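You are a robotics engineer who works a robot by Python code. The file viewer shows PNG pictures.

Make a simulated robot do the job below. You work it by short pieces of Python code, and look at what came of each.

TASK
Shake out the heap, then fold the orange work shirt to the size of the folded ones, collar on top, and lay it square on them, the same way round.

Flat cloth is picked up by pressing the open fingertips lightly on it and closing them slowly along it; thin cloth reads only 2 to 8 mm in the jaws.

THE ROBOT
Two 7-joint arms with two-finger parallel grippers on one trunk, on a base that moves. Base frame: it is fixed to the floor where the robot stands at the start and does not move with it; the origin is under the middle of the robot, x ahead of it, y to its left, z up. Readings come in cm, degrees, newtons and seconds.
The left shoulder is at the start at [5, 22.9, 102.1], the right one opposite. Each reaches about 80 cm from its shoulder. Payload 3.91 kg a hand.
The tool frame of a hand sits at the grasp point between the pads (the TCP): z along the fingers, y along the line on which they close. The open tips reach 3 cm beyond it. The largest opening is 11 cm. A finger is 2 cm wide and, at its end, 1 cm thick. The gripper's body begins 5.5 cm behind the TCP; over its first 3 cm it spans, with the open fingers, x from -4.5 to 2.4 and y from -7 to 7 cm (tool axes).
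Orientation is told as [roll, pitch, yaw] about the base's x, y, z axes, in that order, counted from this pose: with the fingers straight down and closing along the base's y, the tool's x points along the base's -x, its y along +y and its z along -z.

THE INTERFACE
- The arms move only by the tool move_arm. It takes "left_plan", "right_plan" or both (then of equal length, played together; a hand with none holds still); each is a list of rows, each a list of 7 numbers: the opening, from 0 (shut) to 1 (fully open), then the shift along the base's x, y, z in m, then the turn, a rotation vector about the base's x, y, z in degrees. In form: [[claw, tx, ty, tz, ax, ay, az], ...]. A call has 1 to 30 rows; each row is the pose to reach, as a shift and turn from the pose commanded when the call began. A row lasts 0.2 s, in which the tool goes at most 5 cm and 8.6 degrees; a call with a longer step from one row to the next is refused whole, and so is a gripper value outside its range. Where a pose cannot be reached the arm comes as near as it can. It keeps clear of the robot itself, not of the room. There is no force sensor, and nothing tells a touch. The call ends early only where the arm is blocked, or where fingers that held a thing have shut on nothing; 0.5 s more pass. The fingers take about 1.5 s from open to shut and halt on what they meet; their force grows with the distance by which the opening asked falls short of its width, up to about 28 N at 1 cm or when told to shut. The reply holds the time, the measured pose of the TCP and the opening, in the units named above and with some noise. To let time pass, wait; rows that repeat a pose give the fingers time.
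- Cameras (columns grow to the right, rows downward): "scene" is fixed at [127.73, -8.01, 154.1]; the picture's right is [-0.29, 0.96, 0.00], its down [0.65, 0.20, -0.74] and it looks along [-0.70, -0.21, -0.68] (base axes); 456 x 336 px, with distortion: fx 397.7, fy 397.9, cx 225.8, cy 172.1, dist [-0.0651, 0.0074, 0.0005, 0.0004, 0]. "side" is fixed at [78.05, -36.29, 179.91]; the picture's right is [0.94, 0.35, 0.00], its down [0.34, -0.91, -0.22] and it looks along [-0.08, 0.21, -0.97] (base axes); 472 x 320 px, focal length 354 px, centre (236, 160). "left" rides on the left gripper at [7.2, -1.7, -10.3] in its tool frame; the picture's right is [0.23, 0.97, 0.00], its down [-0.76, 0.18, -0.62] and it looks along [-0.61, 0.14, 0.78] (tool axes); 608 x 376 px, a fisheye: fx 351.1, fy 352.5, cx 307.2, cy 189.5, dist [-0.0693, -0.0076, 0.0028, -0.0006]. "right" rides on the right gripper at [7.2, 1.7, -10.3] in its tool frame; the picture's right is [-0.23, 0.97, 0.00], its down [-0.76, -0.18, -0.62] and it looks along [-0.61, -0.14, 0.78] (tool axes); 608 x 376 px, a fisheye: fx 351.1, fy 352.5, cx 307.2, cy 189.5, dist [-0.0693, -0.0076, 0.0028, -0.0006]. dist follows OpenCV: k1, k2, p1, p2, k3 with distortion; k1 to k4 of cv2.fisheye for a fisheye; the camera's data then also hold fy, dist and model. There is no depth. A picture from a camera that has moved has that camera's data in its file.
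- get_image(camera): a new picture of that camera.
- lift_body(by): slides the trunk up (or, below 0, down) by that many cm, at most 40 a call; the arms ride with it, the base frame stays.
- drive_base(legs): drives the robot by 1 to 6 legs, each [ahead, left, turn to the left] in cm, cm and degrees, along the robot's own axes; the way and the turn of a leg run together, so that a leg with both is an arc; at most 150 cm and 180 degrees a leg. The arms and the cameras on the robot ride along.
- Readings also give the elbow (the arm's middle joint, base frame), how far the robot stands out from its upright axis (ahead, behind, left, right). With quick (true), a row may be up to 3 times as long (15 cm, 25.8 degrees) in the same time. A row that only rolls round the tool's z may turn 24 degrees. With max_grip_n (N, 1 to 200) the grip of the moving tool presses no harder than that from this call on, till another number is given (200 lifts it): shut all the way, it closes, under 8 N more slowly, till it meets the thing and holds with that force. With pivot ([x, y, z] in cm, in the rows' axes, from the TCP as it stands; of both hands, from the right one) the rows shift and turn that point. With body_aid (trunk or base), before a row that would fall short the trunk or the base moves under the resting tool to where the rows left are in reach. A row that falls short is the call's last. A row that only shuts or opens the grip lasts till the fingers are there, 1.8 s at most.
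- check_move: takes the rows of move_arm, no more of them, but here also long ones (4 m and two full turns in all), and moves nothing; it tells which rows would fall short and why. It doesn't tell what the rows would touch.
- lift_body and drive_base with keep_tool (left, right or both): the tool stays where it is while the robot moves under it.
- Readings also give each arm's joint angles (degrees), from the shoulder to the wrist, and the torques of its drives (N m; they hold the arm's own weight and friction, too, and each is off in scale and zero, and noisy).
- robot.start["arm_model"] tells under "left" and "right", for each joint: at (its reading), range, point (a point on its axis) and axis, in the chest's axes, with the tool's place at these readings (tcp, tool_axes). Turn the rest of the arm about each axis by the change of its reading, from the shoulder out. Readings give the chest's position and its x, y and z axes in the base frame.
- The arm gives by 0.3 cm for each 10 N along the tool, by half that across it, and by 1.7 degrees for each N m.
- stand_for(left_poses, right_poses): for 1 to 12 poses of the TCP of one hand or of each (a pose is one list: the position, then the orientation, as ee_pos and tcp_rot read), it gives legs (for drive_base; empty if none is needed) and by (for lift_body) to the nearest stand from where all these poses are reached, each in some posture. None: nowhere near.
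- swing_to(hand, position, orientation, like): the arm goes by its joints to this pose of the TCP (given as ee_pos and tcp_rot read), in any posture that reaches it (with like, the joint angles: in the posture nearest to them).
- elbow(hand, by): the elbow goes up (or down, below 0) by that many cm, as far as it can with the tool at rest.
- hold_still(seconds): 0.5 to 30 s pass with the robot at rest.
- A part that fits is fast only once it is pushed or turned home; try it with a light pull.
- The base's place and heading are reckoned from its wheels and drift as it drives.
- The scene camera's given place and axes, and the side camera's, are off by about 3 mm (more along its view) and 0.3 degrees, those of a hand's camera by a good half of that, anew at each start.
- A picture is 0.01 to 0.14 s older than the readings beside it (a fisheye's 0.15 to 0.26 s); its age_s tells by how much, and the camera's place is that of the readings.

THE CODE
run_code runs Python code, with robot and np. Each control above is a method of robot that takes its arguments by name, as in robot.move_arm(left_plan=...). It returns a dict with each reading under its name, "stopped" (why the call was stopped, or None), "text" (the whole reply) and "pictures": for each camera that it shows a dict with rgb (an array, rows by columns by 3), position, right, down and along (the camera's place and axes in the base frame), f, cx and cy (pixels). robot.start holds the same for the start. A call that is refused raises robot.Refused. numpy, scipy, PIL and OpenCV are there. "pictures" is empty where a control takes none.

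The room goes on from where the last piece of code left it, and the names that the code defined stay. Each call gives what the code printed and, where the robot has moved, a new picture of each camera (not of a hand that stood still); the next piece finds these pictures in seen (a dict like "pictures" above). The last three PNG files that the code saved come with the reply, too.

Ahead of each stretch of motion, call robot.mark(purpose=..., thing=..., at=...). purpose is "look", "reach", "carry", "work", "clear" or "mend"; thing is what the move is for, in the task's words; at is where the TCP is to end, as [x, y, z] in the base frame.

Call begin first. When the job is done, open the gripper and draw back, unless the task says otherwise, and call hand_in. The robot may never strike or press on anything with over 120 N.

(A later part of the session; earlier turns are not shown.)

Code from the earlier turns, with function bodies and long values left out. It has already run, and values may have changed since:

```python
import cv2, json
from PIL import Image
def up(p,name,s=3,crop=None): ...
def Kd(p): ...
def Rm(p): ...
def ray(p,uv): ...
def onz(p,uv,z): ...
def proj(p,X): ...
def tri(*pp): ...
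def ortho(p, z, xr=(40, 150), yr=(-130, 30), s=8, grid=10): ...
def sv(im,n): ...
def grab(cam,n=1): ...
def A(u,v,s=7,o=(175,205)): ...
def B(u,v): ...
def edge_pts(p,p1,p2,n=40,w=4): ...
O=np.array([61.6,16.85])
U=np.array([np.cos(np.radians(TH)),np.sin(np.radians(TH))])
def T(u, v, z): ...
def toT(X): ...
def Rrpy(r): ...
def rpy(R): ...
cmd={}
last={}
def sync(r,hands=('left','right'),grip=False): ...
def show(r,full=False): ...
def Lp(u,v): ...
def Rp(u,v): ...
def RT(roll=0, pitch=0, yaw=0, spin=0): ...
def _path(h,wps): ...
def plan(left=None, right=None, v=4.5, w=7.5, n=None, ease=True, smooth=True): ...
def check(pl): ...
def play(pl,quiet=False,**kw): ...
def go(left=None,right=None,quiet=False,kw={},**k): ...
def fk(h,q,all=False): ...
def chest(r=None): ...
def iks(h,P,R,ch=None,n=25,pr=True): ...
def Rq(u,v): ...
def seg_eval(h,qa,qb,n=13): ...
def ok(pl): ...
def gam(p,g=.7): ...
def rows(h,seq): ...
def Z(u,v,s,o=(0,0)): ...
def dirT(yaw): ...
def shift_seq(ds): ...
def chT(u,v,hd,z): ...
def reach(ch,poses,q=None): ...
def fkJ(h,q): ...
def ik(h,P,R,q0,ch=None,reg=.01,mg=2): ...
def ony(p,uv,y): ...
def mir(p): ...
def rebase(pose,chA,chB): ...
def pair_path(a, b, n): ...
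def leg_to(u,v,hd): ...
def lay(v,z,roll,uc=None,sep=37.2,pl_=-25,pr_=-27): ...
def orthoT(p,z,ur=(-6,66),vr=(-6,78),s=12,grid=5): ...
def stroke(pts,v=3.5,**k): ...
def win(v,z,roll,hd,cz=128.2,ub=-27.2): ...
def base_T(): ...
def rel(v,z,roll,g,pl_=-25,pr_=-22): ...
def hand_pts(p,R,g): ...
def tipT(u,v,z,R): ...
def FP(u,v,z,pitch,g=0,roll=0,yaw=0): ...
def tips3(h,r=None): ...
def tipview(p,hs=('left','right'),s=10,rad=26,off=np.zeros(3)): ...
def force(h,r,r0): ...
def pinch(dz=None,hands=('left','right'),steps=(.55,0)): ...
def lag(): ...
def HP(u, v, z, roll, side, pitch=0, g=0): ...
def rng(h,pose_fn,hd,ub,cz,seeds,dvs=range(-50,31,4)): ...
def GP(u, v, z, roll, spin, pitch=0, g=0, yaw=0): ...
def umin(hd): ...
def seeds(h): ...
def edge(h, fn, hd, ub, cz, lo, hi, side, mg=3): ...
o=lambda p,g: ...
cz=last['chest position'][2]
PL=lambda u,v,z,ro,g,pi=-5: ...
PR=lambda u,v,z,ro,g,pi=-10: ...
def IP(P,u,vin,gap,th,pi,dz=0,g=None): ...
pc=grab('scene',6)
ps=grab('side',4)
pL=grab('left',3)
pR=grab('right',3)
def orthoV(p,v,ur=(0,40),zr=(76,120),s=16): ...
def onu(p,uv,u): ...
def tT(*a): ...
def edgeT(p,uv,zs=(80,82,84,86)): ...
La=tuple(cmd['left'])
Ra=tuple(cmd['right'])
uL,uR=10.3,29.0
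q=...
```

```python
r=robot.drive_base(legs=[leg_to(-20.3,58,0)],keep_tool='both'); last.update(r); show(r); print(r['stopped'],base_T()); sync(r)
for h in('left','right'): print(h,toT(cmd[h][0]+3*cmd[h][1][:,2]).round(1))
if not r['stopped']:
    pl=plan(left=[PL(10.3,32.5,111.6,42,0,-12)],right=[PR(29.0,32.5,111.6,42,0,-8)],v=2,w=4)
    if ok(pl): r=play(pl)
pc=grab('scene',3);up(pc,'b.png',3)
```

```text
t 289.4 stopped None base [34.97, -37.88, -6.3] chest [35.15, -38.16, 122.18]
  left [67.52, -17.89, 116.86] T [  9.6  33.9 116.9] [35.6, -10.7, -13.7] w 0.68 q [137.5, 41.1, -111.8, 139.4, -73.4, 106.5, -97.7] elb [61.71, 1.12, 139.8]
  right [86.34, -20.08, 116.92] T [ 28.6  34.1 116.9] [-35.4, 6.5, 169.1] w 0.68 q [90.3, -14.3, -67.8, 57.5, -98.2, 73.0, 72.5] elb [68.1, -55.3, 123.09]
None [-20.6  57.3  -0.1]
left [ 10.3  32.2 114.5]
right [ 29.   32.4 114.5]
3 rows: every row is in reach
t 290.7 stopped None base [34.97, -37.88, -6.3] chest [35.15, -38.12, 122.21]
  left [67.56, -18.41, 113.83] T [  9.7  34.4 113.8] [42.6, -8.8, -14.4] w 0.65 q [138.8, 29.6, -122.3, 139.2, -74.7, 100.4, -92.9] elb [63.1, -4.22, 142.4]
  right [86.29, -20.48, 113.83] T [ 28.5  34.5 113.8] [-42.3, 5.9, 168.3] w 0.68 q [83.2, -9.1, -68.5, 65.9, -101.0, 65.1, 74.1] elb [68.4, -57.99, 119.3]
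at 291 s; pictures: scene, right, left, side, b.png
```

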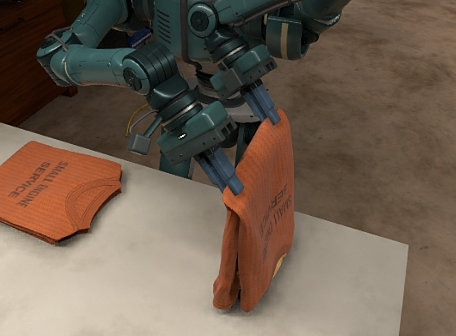

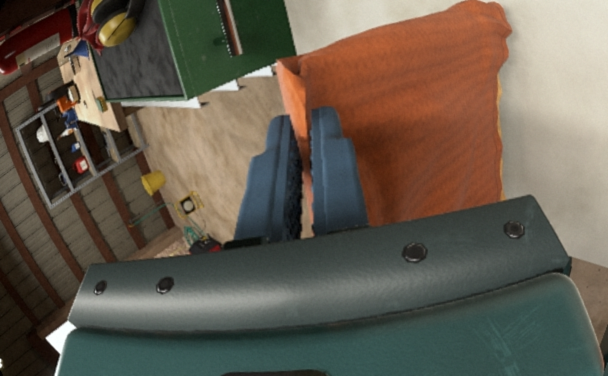

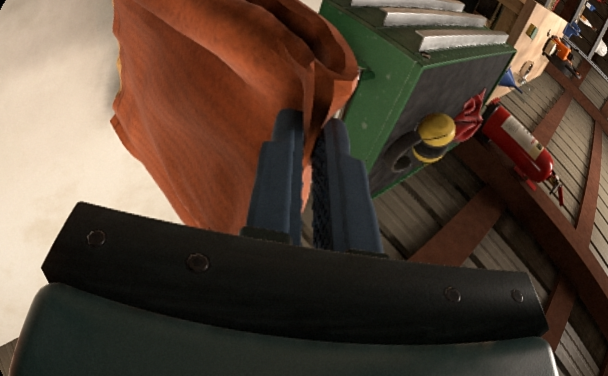

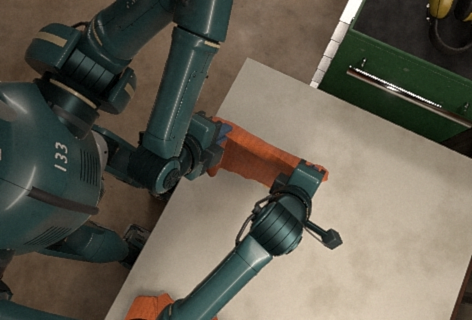

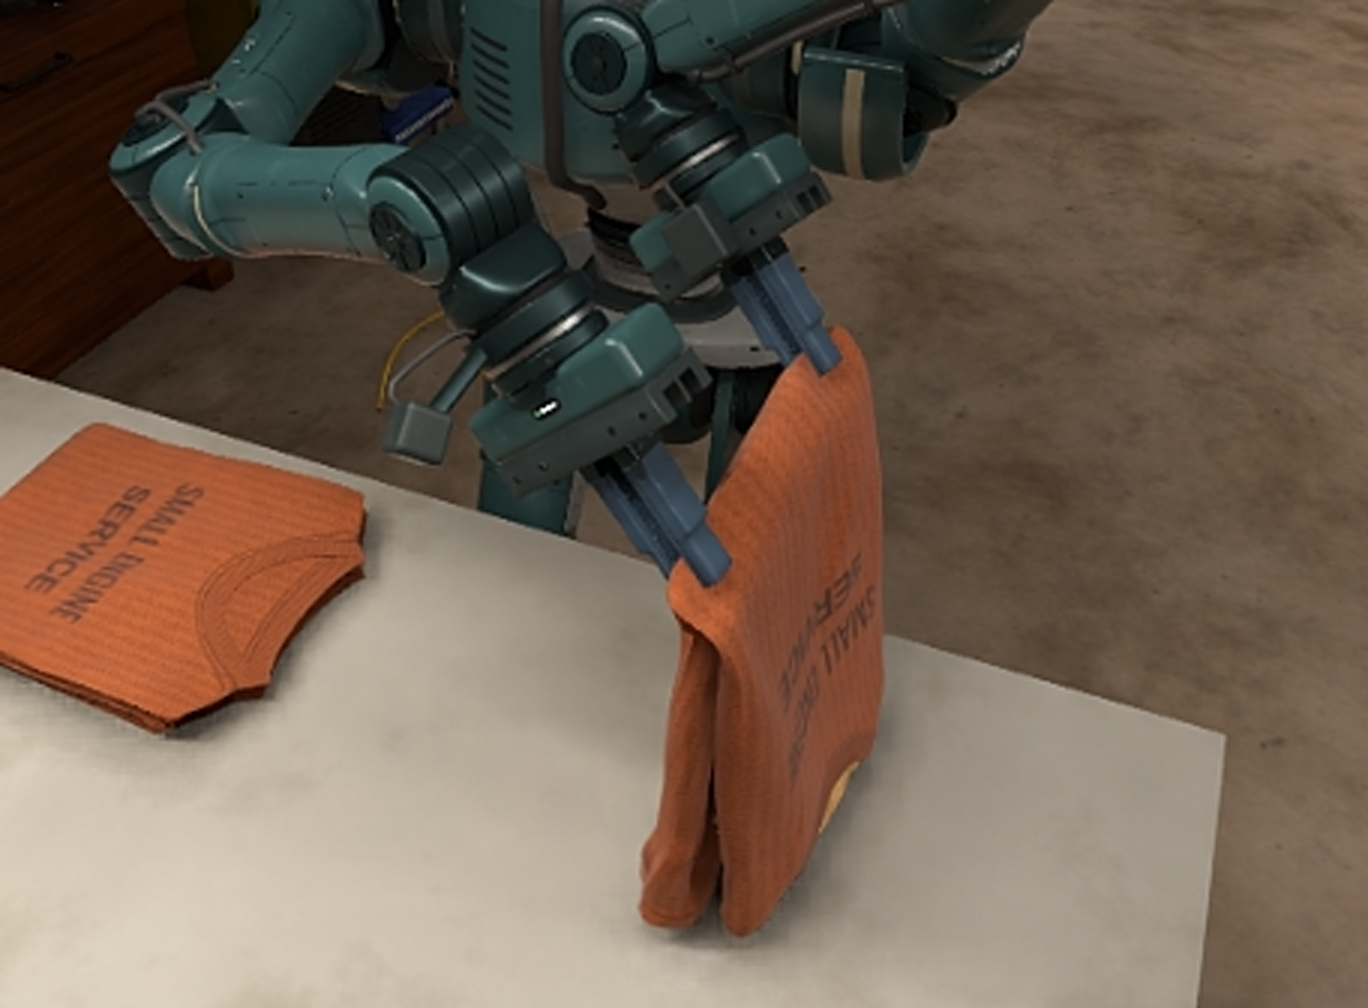

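```python
pc=grab('scene',8);up(gam(pc['rgb'],.7) if False else pc,'a.png',9,(200,200,315,325))
for n,uv,us in(('far shoulder',(246,312),(29.5,31,32)),('far hem',(222,309),(30,31.5,33)),('near collar tip',(289.5,251),(10,11.5,13))):
    print(n,[onu(pc,uv,u).tolist() for u in us])
```

```text
far shoulder [[29.5, 29.5, 77.6], [31.0, 29.1, 80.5], [32.0, 28.8, 82.5]]
far hem [[30.0, 34.7, 76.0], [31.5, 34.1, 79.0], [33.0, 33.4, 82.1]]
near collar tip [[10.0, 25.8, 76.1], [11.5, 25.5, 78.1], [13.0, 25.3, 80.1]]
at 292 s; pictures: a.png
```

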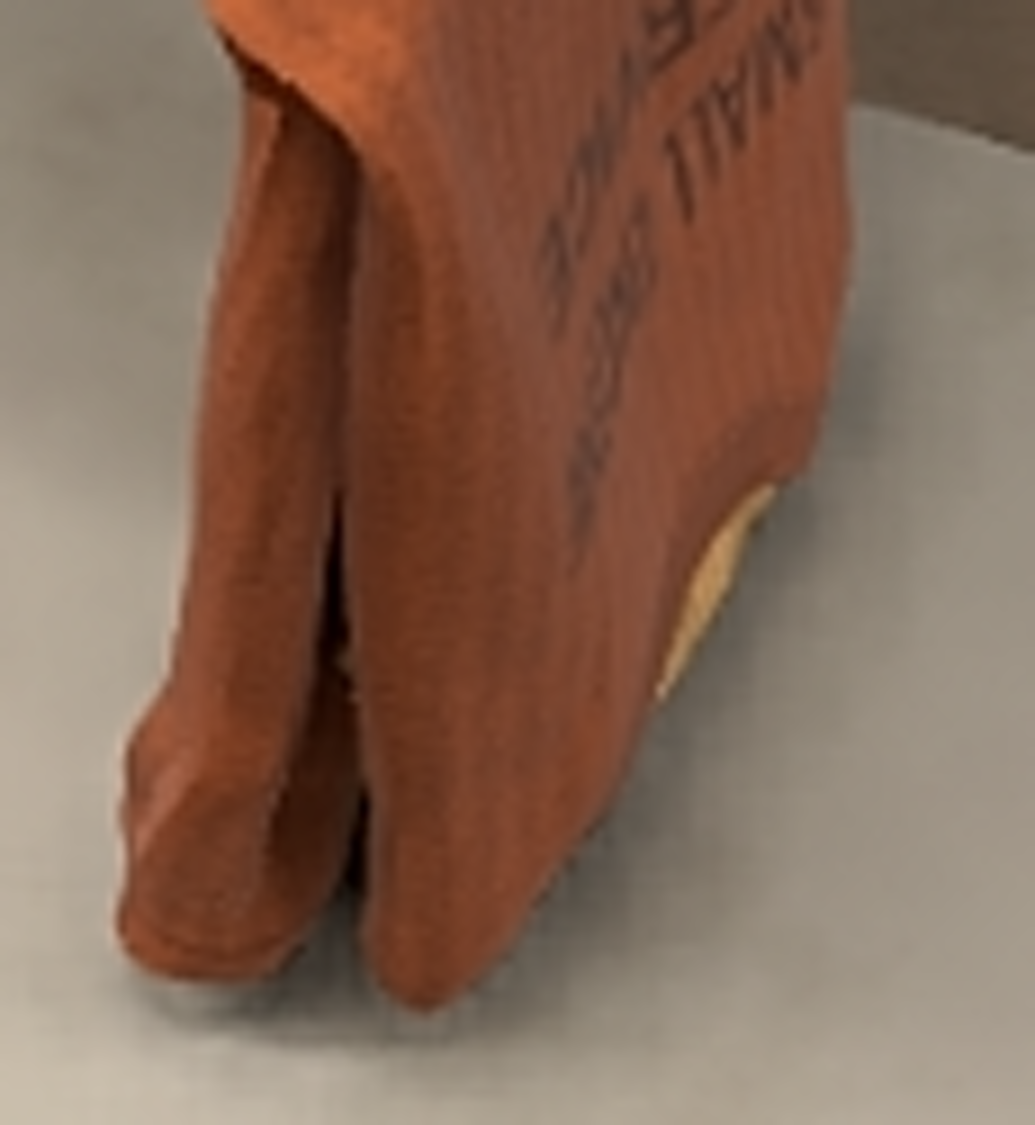

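```python
r=robot.drive_base(legs=[leg_to(-20.6,98.0,0)]); last.update(r); show(r); print(r['stopped'],base_T()); sync(r)
for h in('left','right'): print(h,toT(cmd[h][0]+3*cmd[h][1][:,2]).round(1))
pc=grab('scene',6);ps=grab('side',3);up(pc,'a.png',6,(0,60,190,270));up(ps,'b.png',6,(90,210,300,320))
```

```text
t 295.4 stopped None base [31.65, -77.83, -5.7] chest [31.19, -77.84, 122.21]
  left [63.39, -57.9, 113.79] T [  9.8  74.1 113.8] [42.6, -8.8, -13.9] w 0.65 q [138.8, 29.7, -122.2, 139.3, -74.7, 100.3, -92.8] elb [58.79, -43.6, 142.4]
  right [82.16, -59.8, 113.83] T [ 28.7  74.  113.8] [-42.3, 5.9, 168.7] w 0.68 q [83.2, -9.1, -68.5, 65.9, -100.9, 65.1, 74.1] elb [64.58, -97.4, 119.29]
None [-19.6  97.3   0.5]
left [ 10.4  72.2 111.6]
right [ 29.1  72.  111.6]
at 297 s; pictures: scene, right, left, side, a.png, b.png
```

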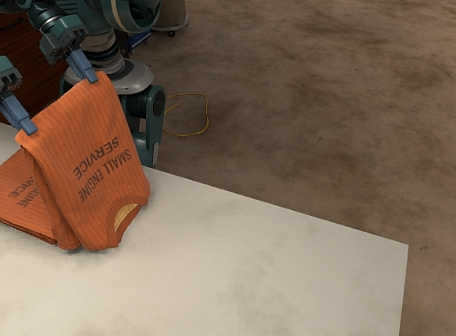

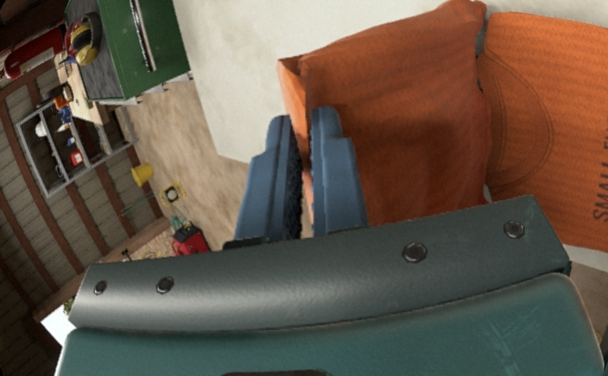

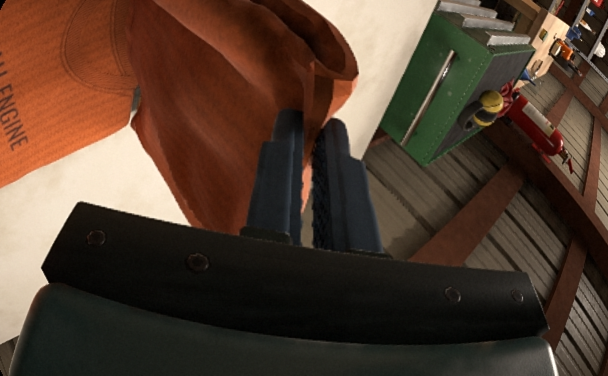

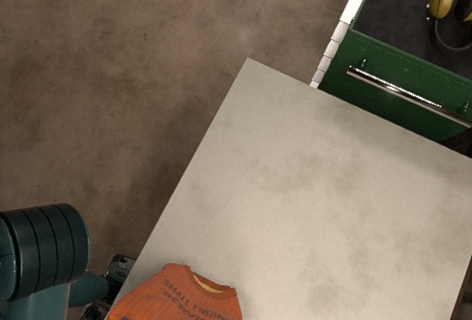

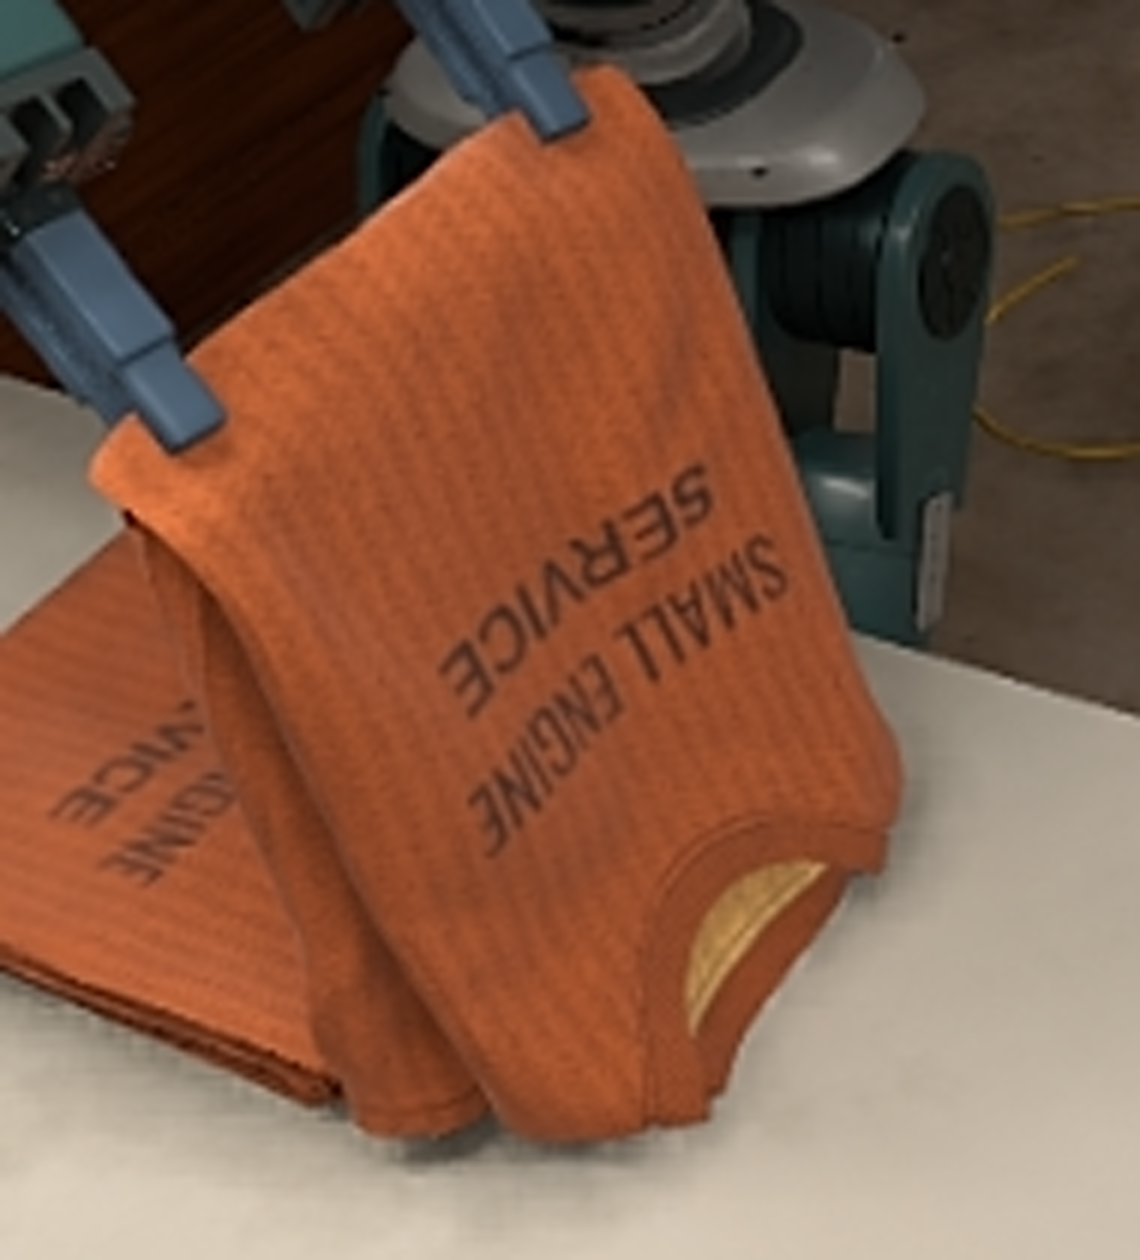

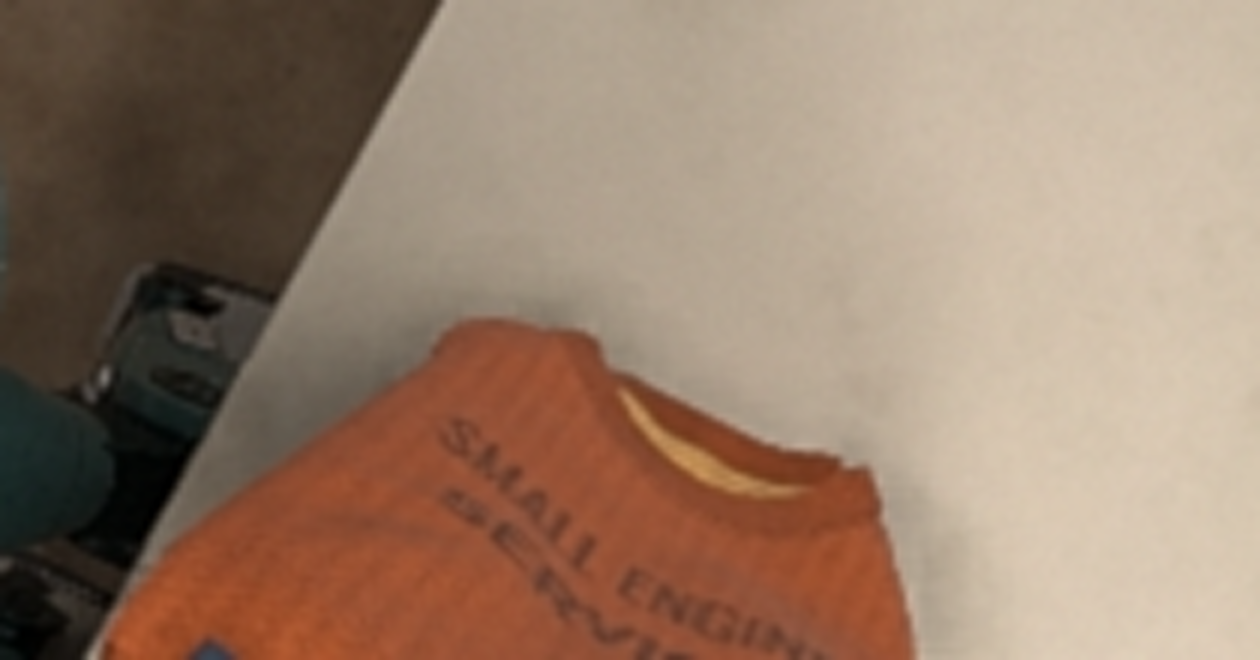

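```python
print('far tip',tT((pc,(118.3,246.3)),(ps,(235.3,287.7))));print('near tip',tT((pc,(147,205)),(ps,(189.5,266.3))))
pL=grab('left',3);pR=grab('right',3)
Image.fromarray(np.hstack([orthoT(pL,83.2,ur=(-2,42),vr=(62,100),s=18),orthoT(pR,83.2,ur=(-2,42),vr=(62,100),s=18)])).save('a.png')
# reckoned finger corners drawn in the scene picture
im=cv2.resize(pc['rgb'][50:160,0:130],None,fx=9,fy=9,interpolation=cv2.INTER_CUBIC)
for h in('left','right'):
    P,R=cmd[h][0],cmd[h][1];w=last[h+'_gripper_width']/2
    for sy in(-1,1):
        for x in(-1,1):
            for y in(w,w+1):
                uv=proj(pc,np.array([P+R@[x,sy*y,3]]))[0];cv2.circle(im,(int((uv[0]+.5)*9),int((uv[1]-50+.5)*9)),2,(0,255,0),-1)
Image.fromarray(im).save('b.png')
Image.fromarray(orthoT(ps,81,ur=(-2,42),vr=(55,85),s=20)).save('c.png')
```

```text
far tip ([27.2, 61.9, 80.2], [0.14, 0.14])
near tip ([13.7, 62.5, 80.4], [0.21, 0.21])
at 297 s; pictures: a.png, b.png, c.png
```

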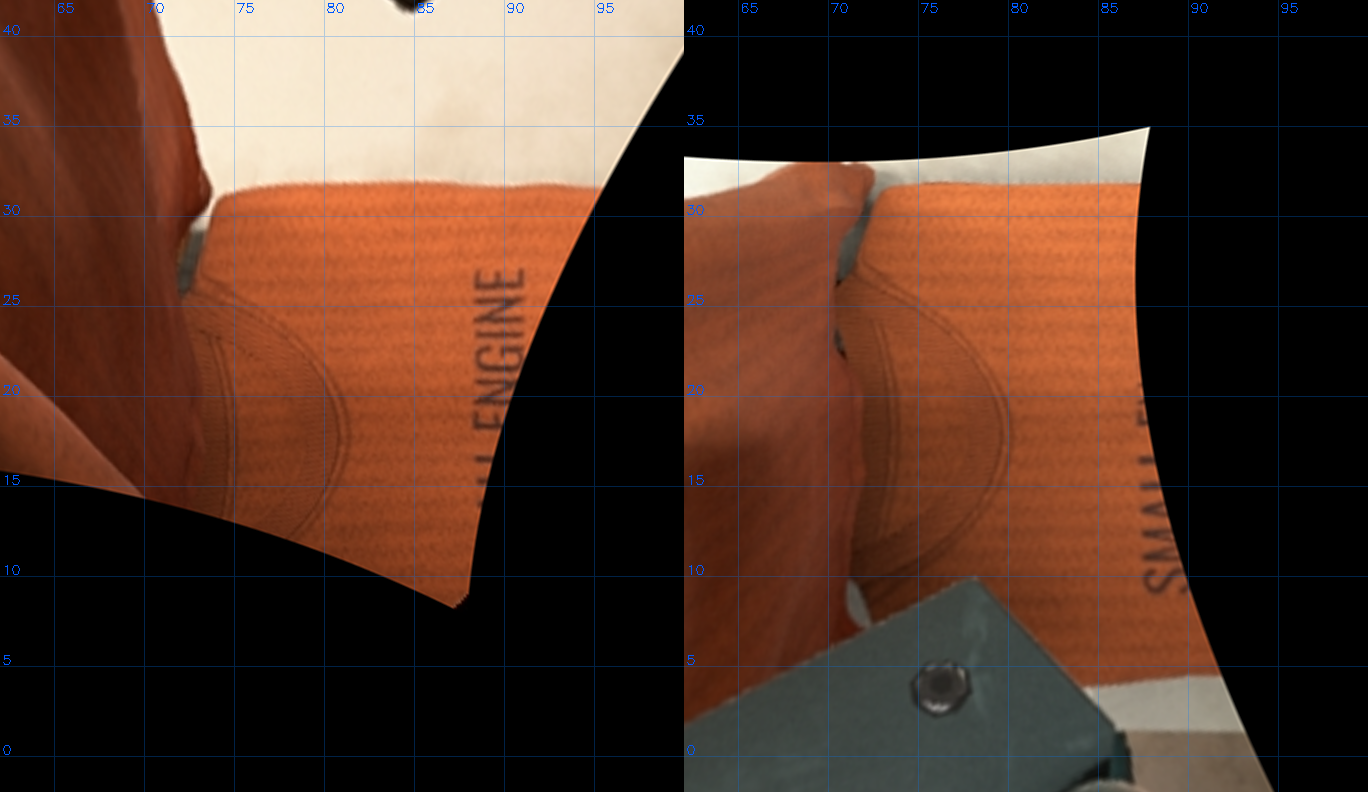

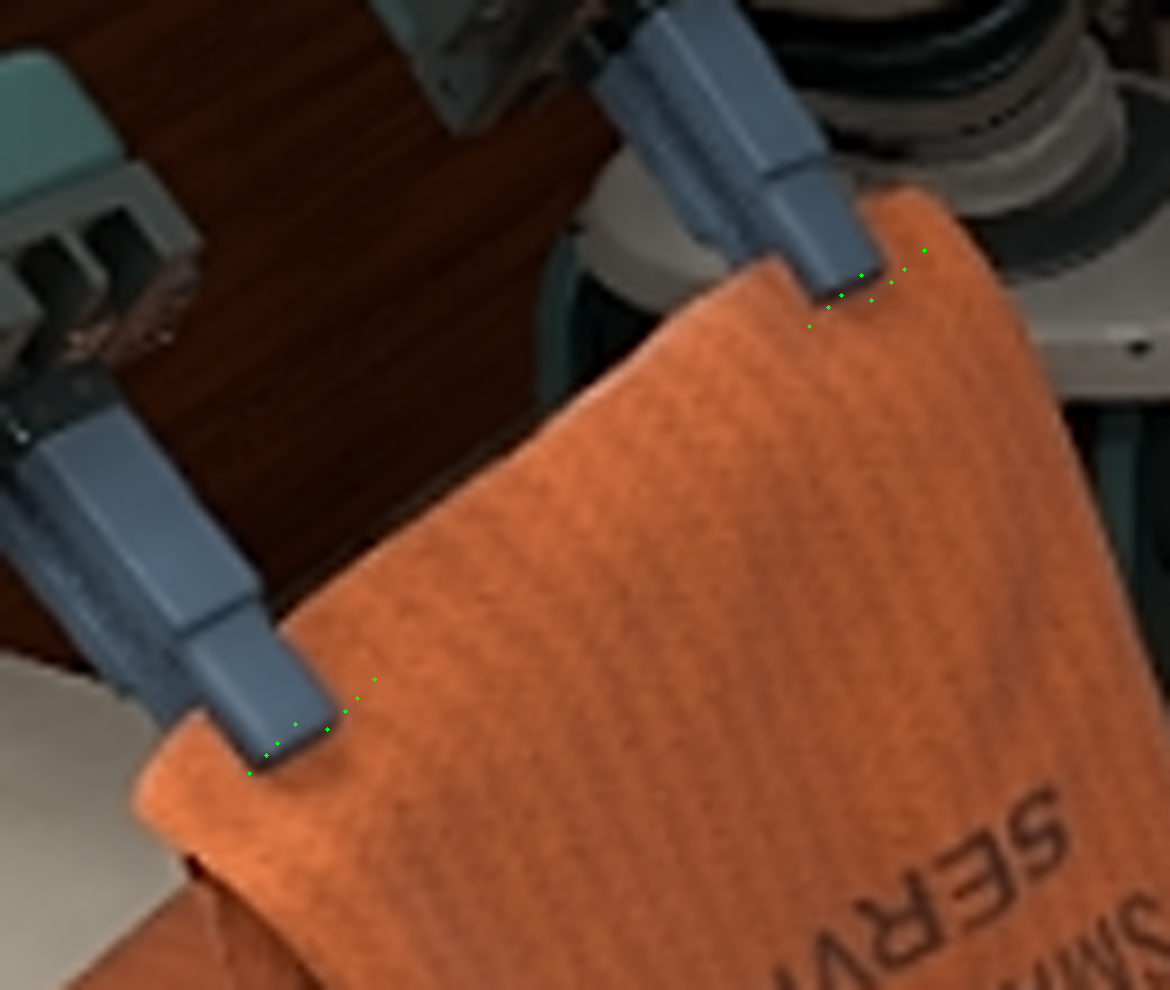

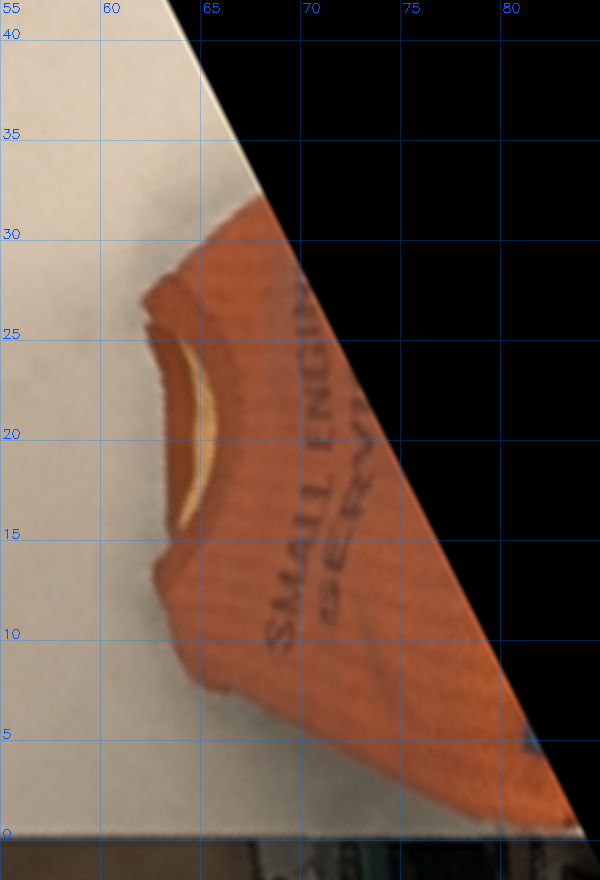

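```python
way=[(9.0,80,109.8,43,-11),(8.9,87,104,45,-9),(9.1,92.5,98.3,46,-7)]
wl=[PL(u,v,z,ro,0,pi) for u,v,z,ro,pi in way];wr=[PR(u+18.7,v,z,ro,0,-7) for u,v,z,ro,pi in way]
pl=plan(left=wl,right=wr,v=2.0,w=5)
robot.mark(purpose='carry',thing='folded orange work shirt, onto the folded ones',at=[float(x) for x in PL(9.3,103.3,85,55,0)[0]])
if ok(pl): r=play(pl)
pc=grab('scene',6);ps=grab('side',3);up(pc,'a.png',7,(0,100,160,270));up(ps,'b.png',8,(110,260,260,320))
Image.fromarray(orthoT(pc,84.5,ur=(-2,42),vr=(60,115),s=20)).save('c.png')
```

```text
14 rows: every row is in reach
t 300.1 stopped None base [31.65, -77.81, -5.7] chest [31.18, -77.78, 122.19]
  left [60.18, -78.15, 100.3] T [  8.8  94.6 100.3] [46.1, -5.1, -11.1] w 0.65 q [112.2, -17.9, -120.8, 103.2, -67.0, 96.1, -76.3] elb [64.38, -69.32, 132.21]
  right [78.71, -80.12, 100.35] T [ 27.4  94.6 100.4] [-46.4, 4.9, 168.8] w 0.65 q [60.4, 29.5, -67.6, 98.9, -98.9, 55.6, 62.0] elb [57.02, -117.1, 109.09]
at 301 s; pictures: scene, right, left, side, a.png, b.png, c.png
```

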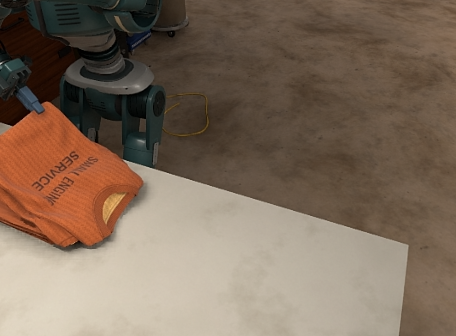

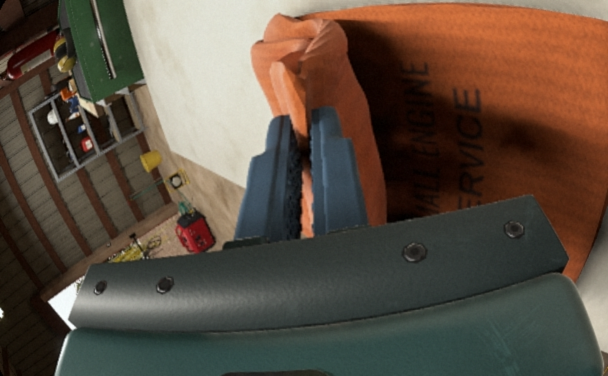

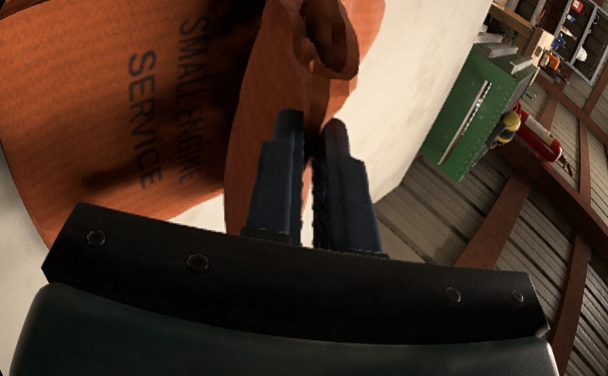

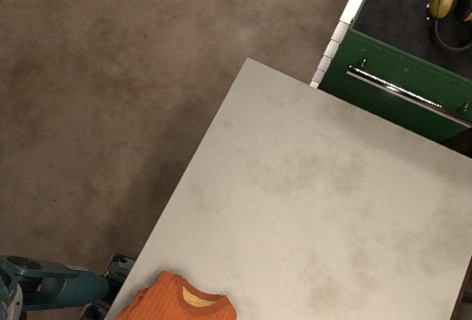

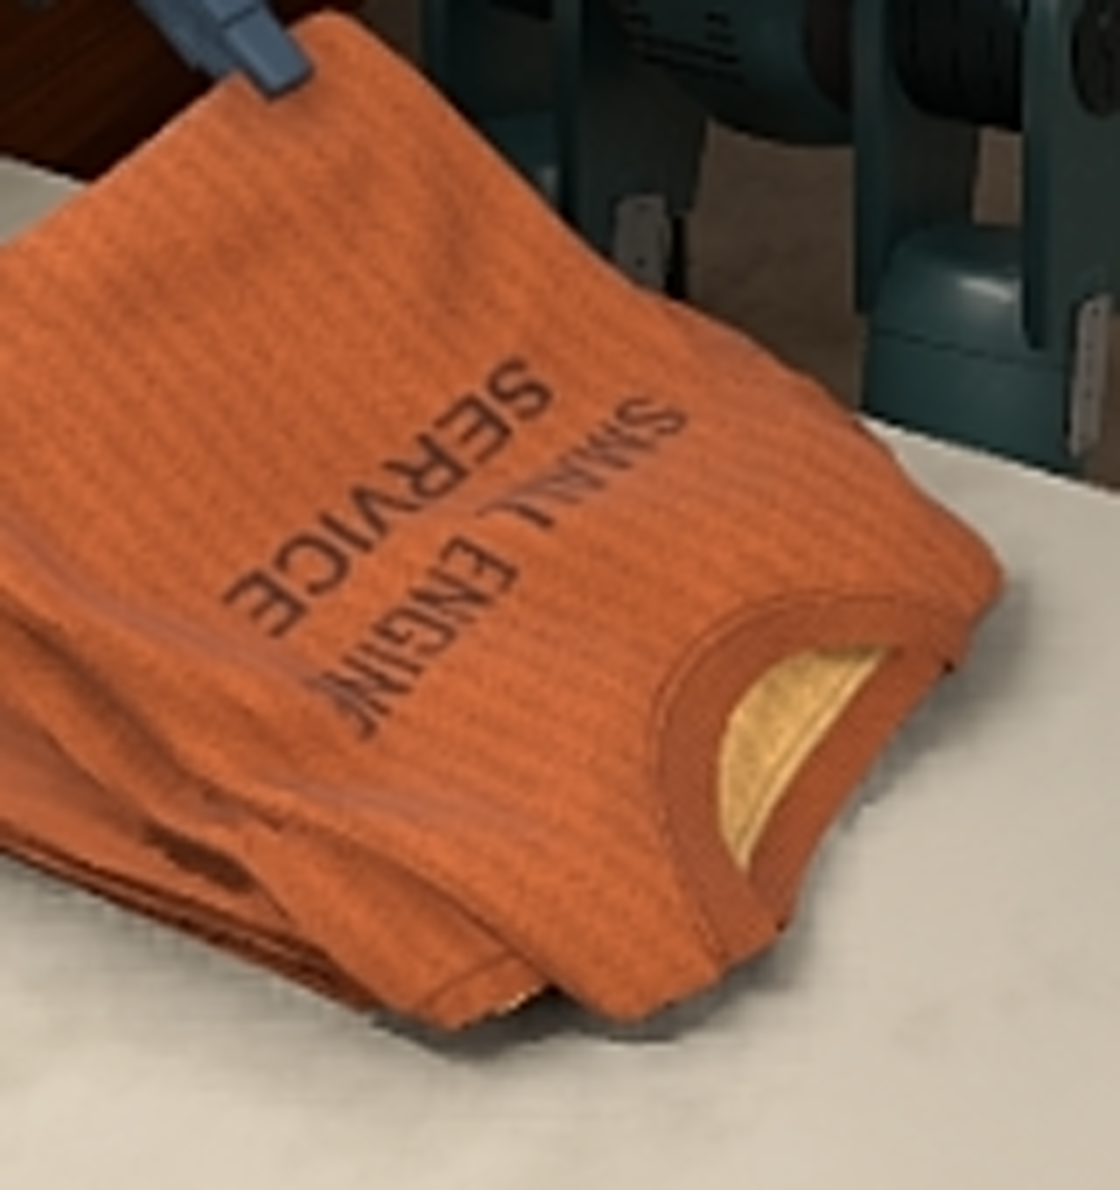

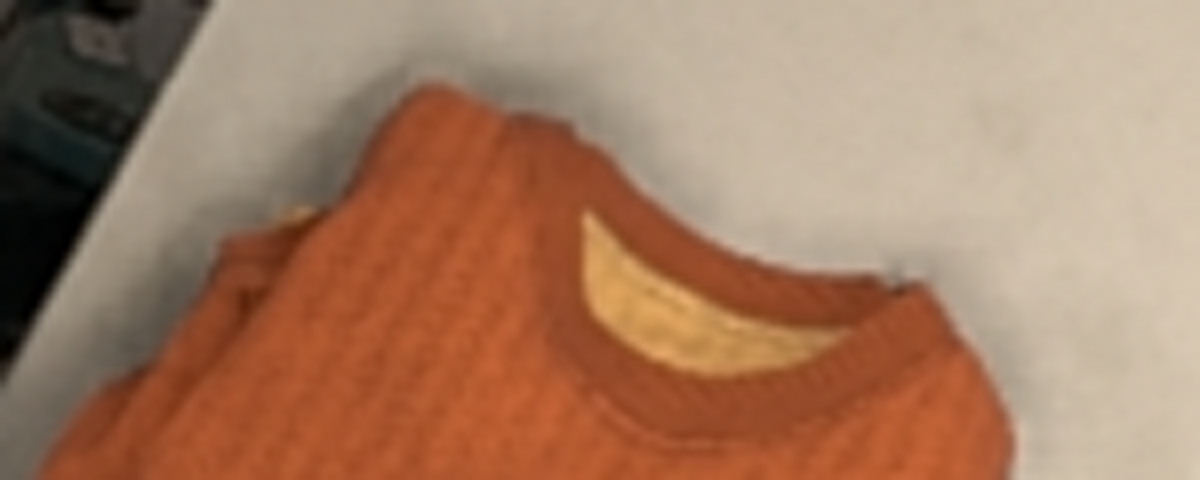

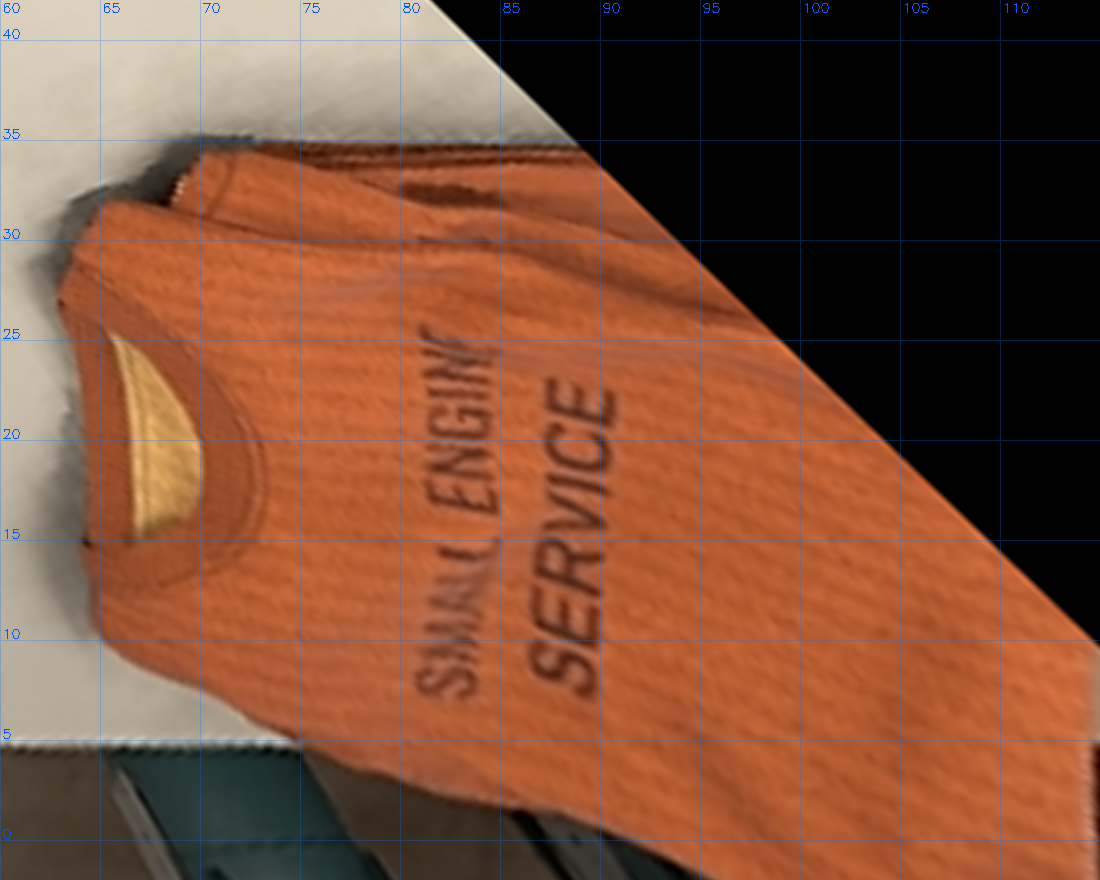

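```python
print('far tip',tT((pc,(111.4,232.9)),(ps,(224.8,295.6))));print('near tip',tT((pc,(137.9,191.4)),(ps,(181.5,275.3))))
print('near shoulder',tT((pc,(143,182)),(ps,(164,270.6))),'neck apex',tT((pc,(103.5,206)),(ps,(193,305))))
pL=grab('left',3);pR=grab('right',3)
Image.fromarray(np.hstack([orthoT(pL,83.2,ur=(-2,42),vr=(76,114),s=18),orthoT(pR,83.2,ur=(-2,42),vr=(76,114),s=18)])).save('a.png')
Image.fromarray(orthoT(ps,83,ur=(-2,42),vr=(55,85),s=20)).save('c.png')
```

```text
far tip ([25.6, 64.7, 81.8], [0.19, 0.19])
near tip ([13.2, 65.0, 83.8], [0.25, 0.25])
near shoulder ([8.5, 66.4, 82.4], [0.04, 0.04]) neck apex ([19.5, 70.7, 82.4], [0.2, 0.2])
at 301 s; pictures: a.png, c.png
```

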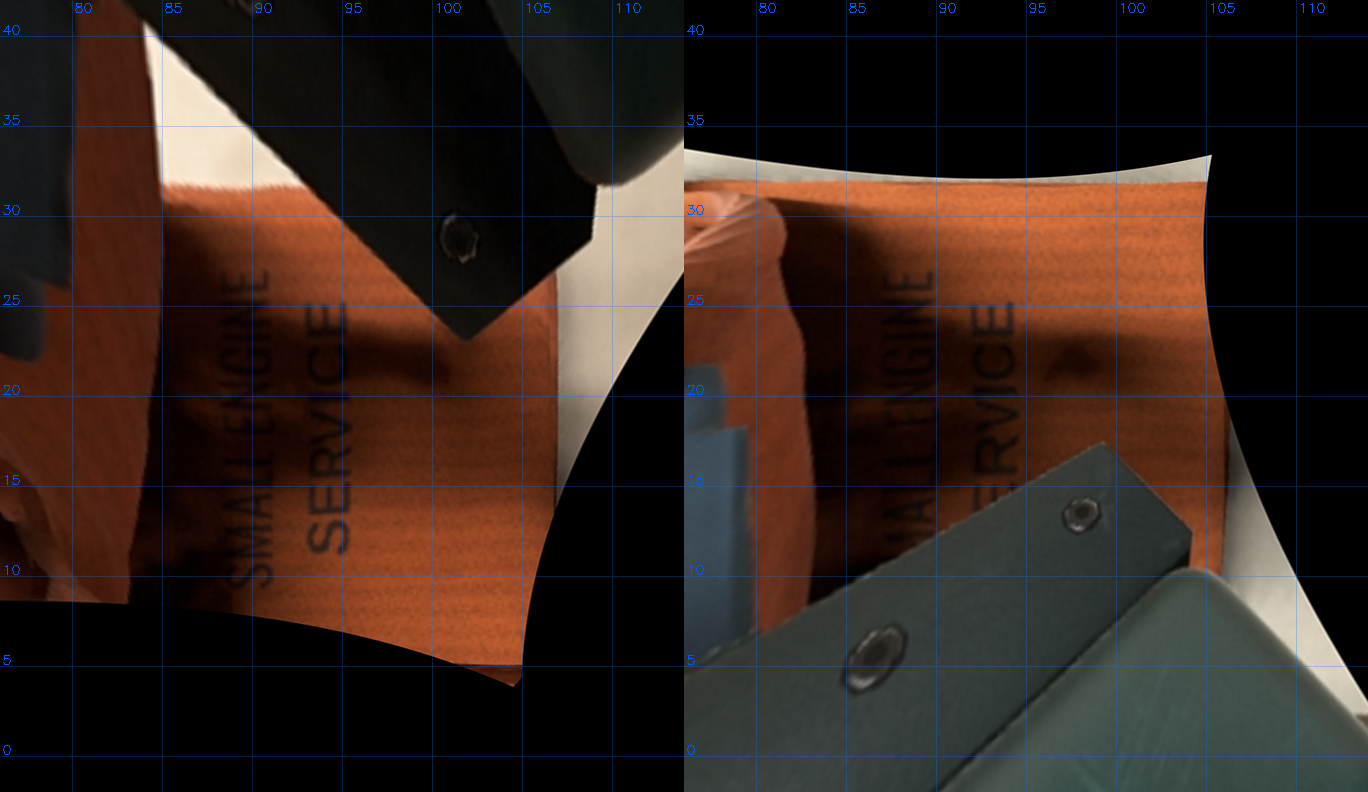

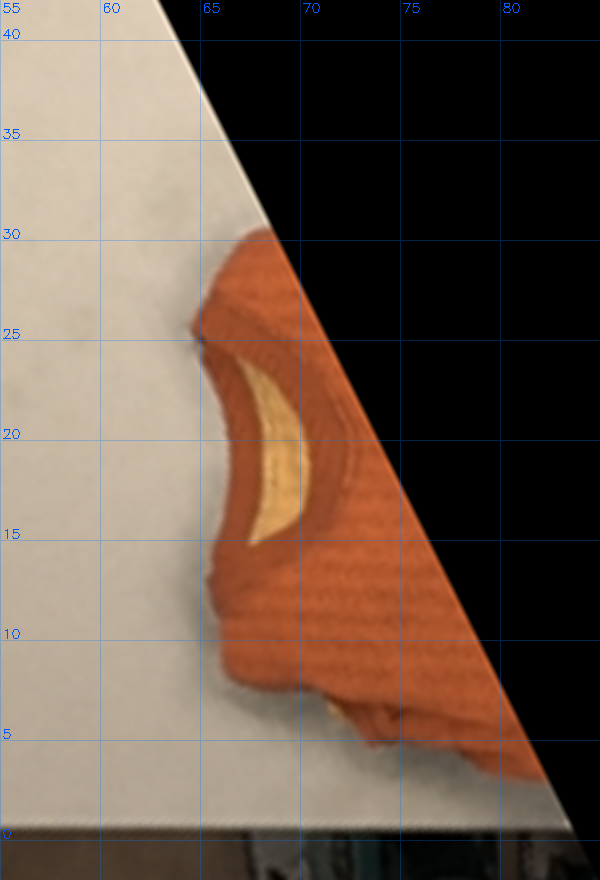

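```python
way=[(9.1,98.5,92.5,50,-6),(9.1,102.3,88.2,53,-5),(9.1,104.3,85.6,55,-5)]
wl=[PL(u,v,z,ro,0,pi) for u,v,z,ro,pi in way];wr=[PR(u+18.7,v,z,ro,0,-6) for u,v,z,ro,pi in way]
B3=(-20.3,116,0)
q=reach(chT(*B3,cz),[(tuple(cmd['left']),tuple(cmd['right']))]+list(zip(wl,wr))+[(PL(9.1,110,86,50,0),PR(27.8,110,86,50,0)),(PL(9.1,113,95,40,0),PR(27.8,113,95,40,0))])
```

```text
l [  9.  95. 100.] e0.0 q[121, 8, -137, 133, -83, 85, -75] el[ 12.  90. 137.] | r [ 27.  95. 100.] e0.0 q[66, -3, -74, 73, -109, 53, 70] el[ 13. 136. 110.] | 
l [  9. 101.  94.] e0.0 q[107, -6, -137, 118, -80, 88, -71] el[ 14.  98. 130.] | r [ 27. 101.  94.] e0.0 q[57, 8, -73, 79, -105, 46, 60] el[ 11. 142. 106.] | 
l [  9. 105.  90.] e0.0 q[98, -15, -139, 104, -78, 90, -73] el[ 14. 102. 125.] | r [ 27. 105.  90.] e0.0 q[51, 14, -72, 79, -100, 42, 48] el[  9. 145. 103.] | 
l [  9. 107.  87.] e0.0 q[92, -19, -141, 96, -78, 92, -74] el[ 14. 105. 122.] | r [ 27. 107.  87.] e0.0 q[46, 16, -70, 77, -95, 40, 39] el[  7. 146. 102.] | 
l [  9. 112.  88.] e0.0 q[89, -21, -133, 89, -79, 96, -75] el[ 13. 106. 121.] | r [ 27. 112.  88.] e0.0 q[47, 25, -70, 88, -103, 41, 49] el[  6. 151. 103.] | 
l [  9. 115.  97.] e0.0 q[102, -14, -118, 101, -75, 98, -74] el[ 14. 102. 127.] | r [ 27. 115.  97.] e0.0 q[59, 30, -69, 100, -107, 58, 65] el[  9. 153. 108.] |
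at 301 s; pictures: none, as the robot has not moved
```

```python
r=robot.drive_base(legs=[leg_to(-20.3,115,0)],keep_tool='both'); last.update(r); print(r['stopped'],base_T()); sync(r)
for h in('left','right'): print(h,toT(cmd[h][0]+3*cmd[h][1][:,2]).round(1))
r0=dict(last)
pl=plan(left=wl,right=wr,v=2.0,w=5)
if not r['stopped'] and ok(pl): r=play(pl)
pc=grab('scene',6);ps=grab('side',3);up(pc,'a.png',7,(0,100,160,270))
pL=grab('left',3);pR=grab('right',3)
Image.fromarray(orthoT(ps,85,ur=(-2,42),vr=(55,85),s=20)).save('b.png')
Image.fromarray(orthoT(pc,85,ur=(-2,42),vr=(60,115),s=20)).save('c.png')
```

```text
stopped in leg 1: the robot was blocked; the commanded pose is now the measured one [-2.080e+01  1.154e+02 -1.000e-01]
left [ 9.2 93.1 98.2]
right [27.8 93.2 98.2]
at 314 s; pictures: scene, right, left, side, a.png, b.png, c.png
```

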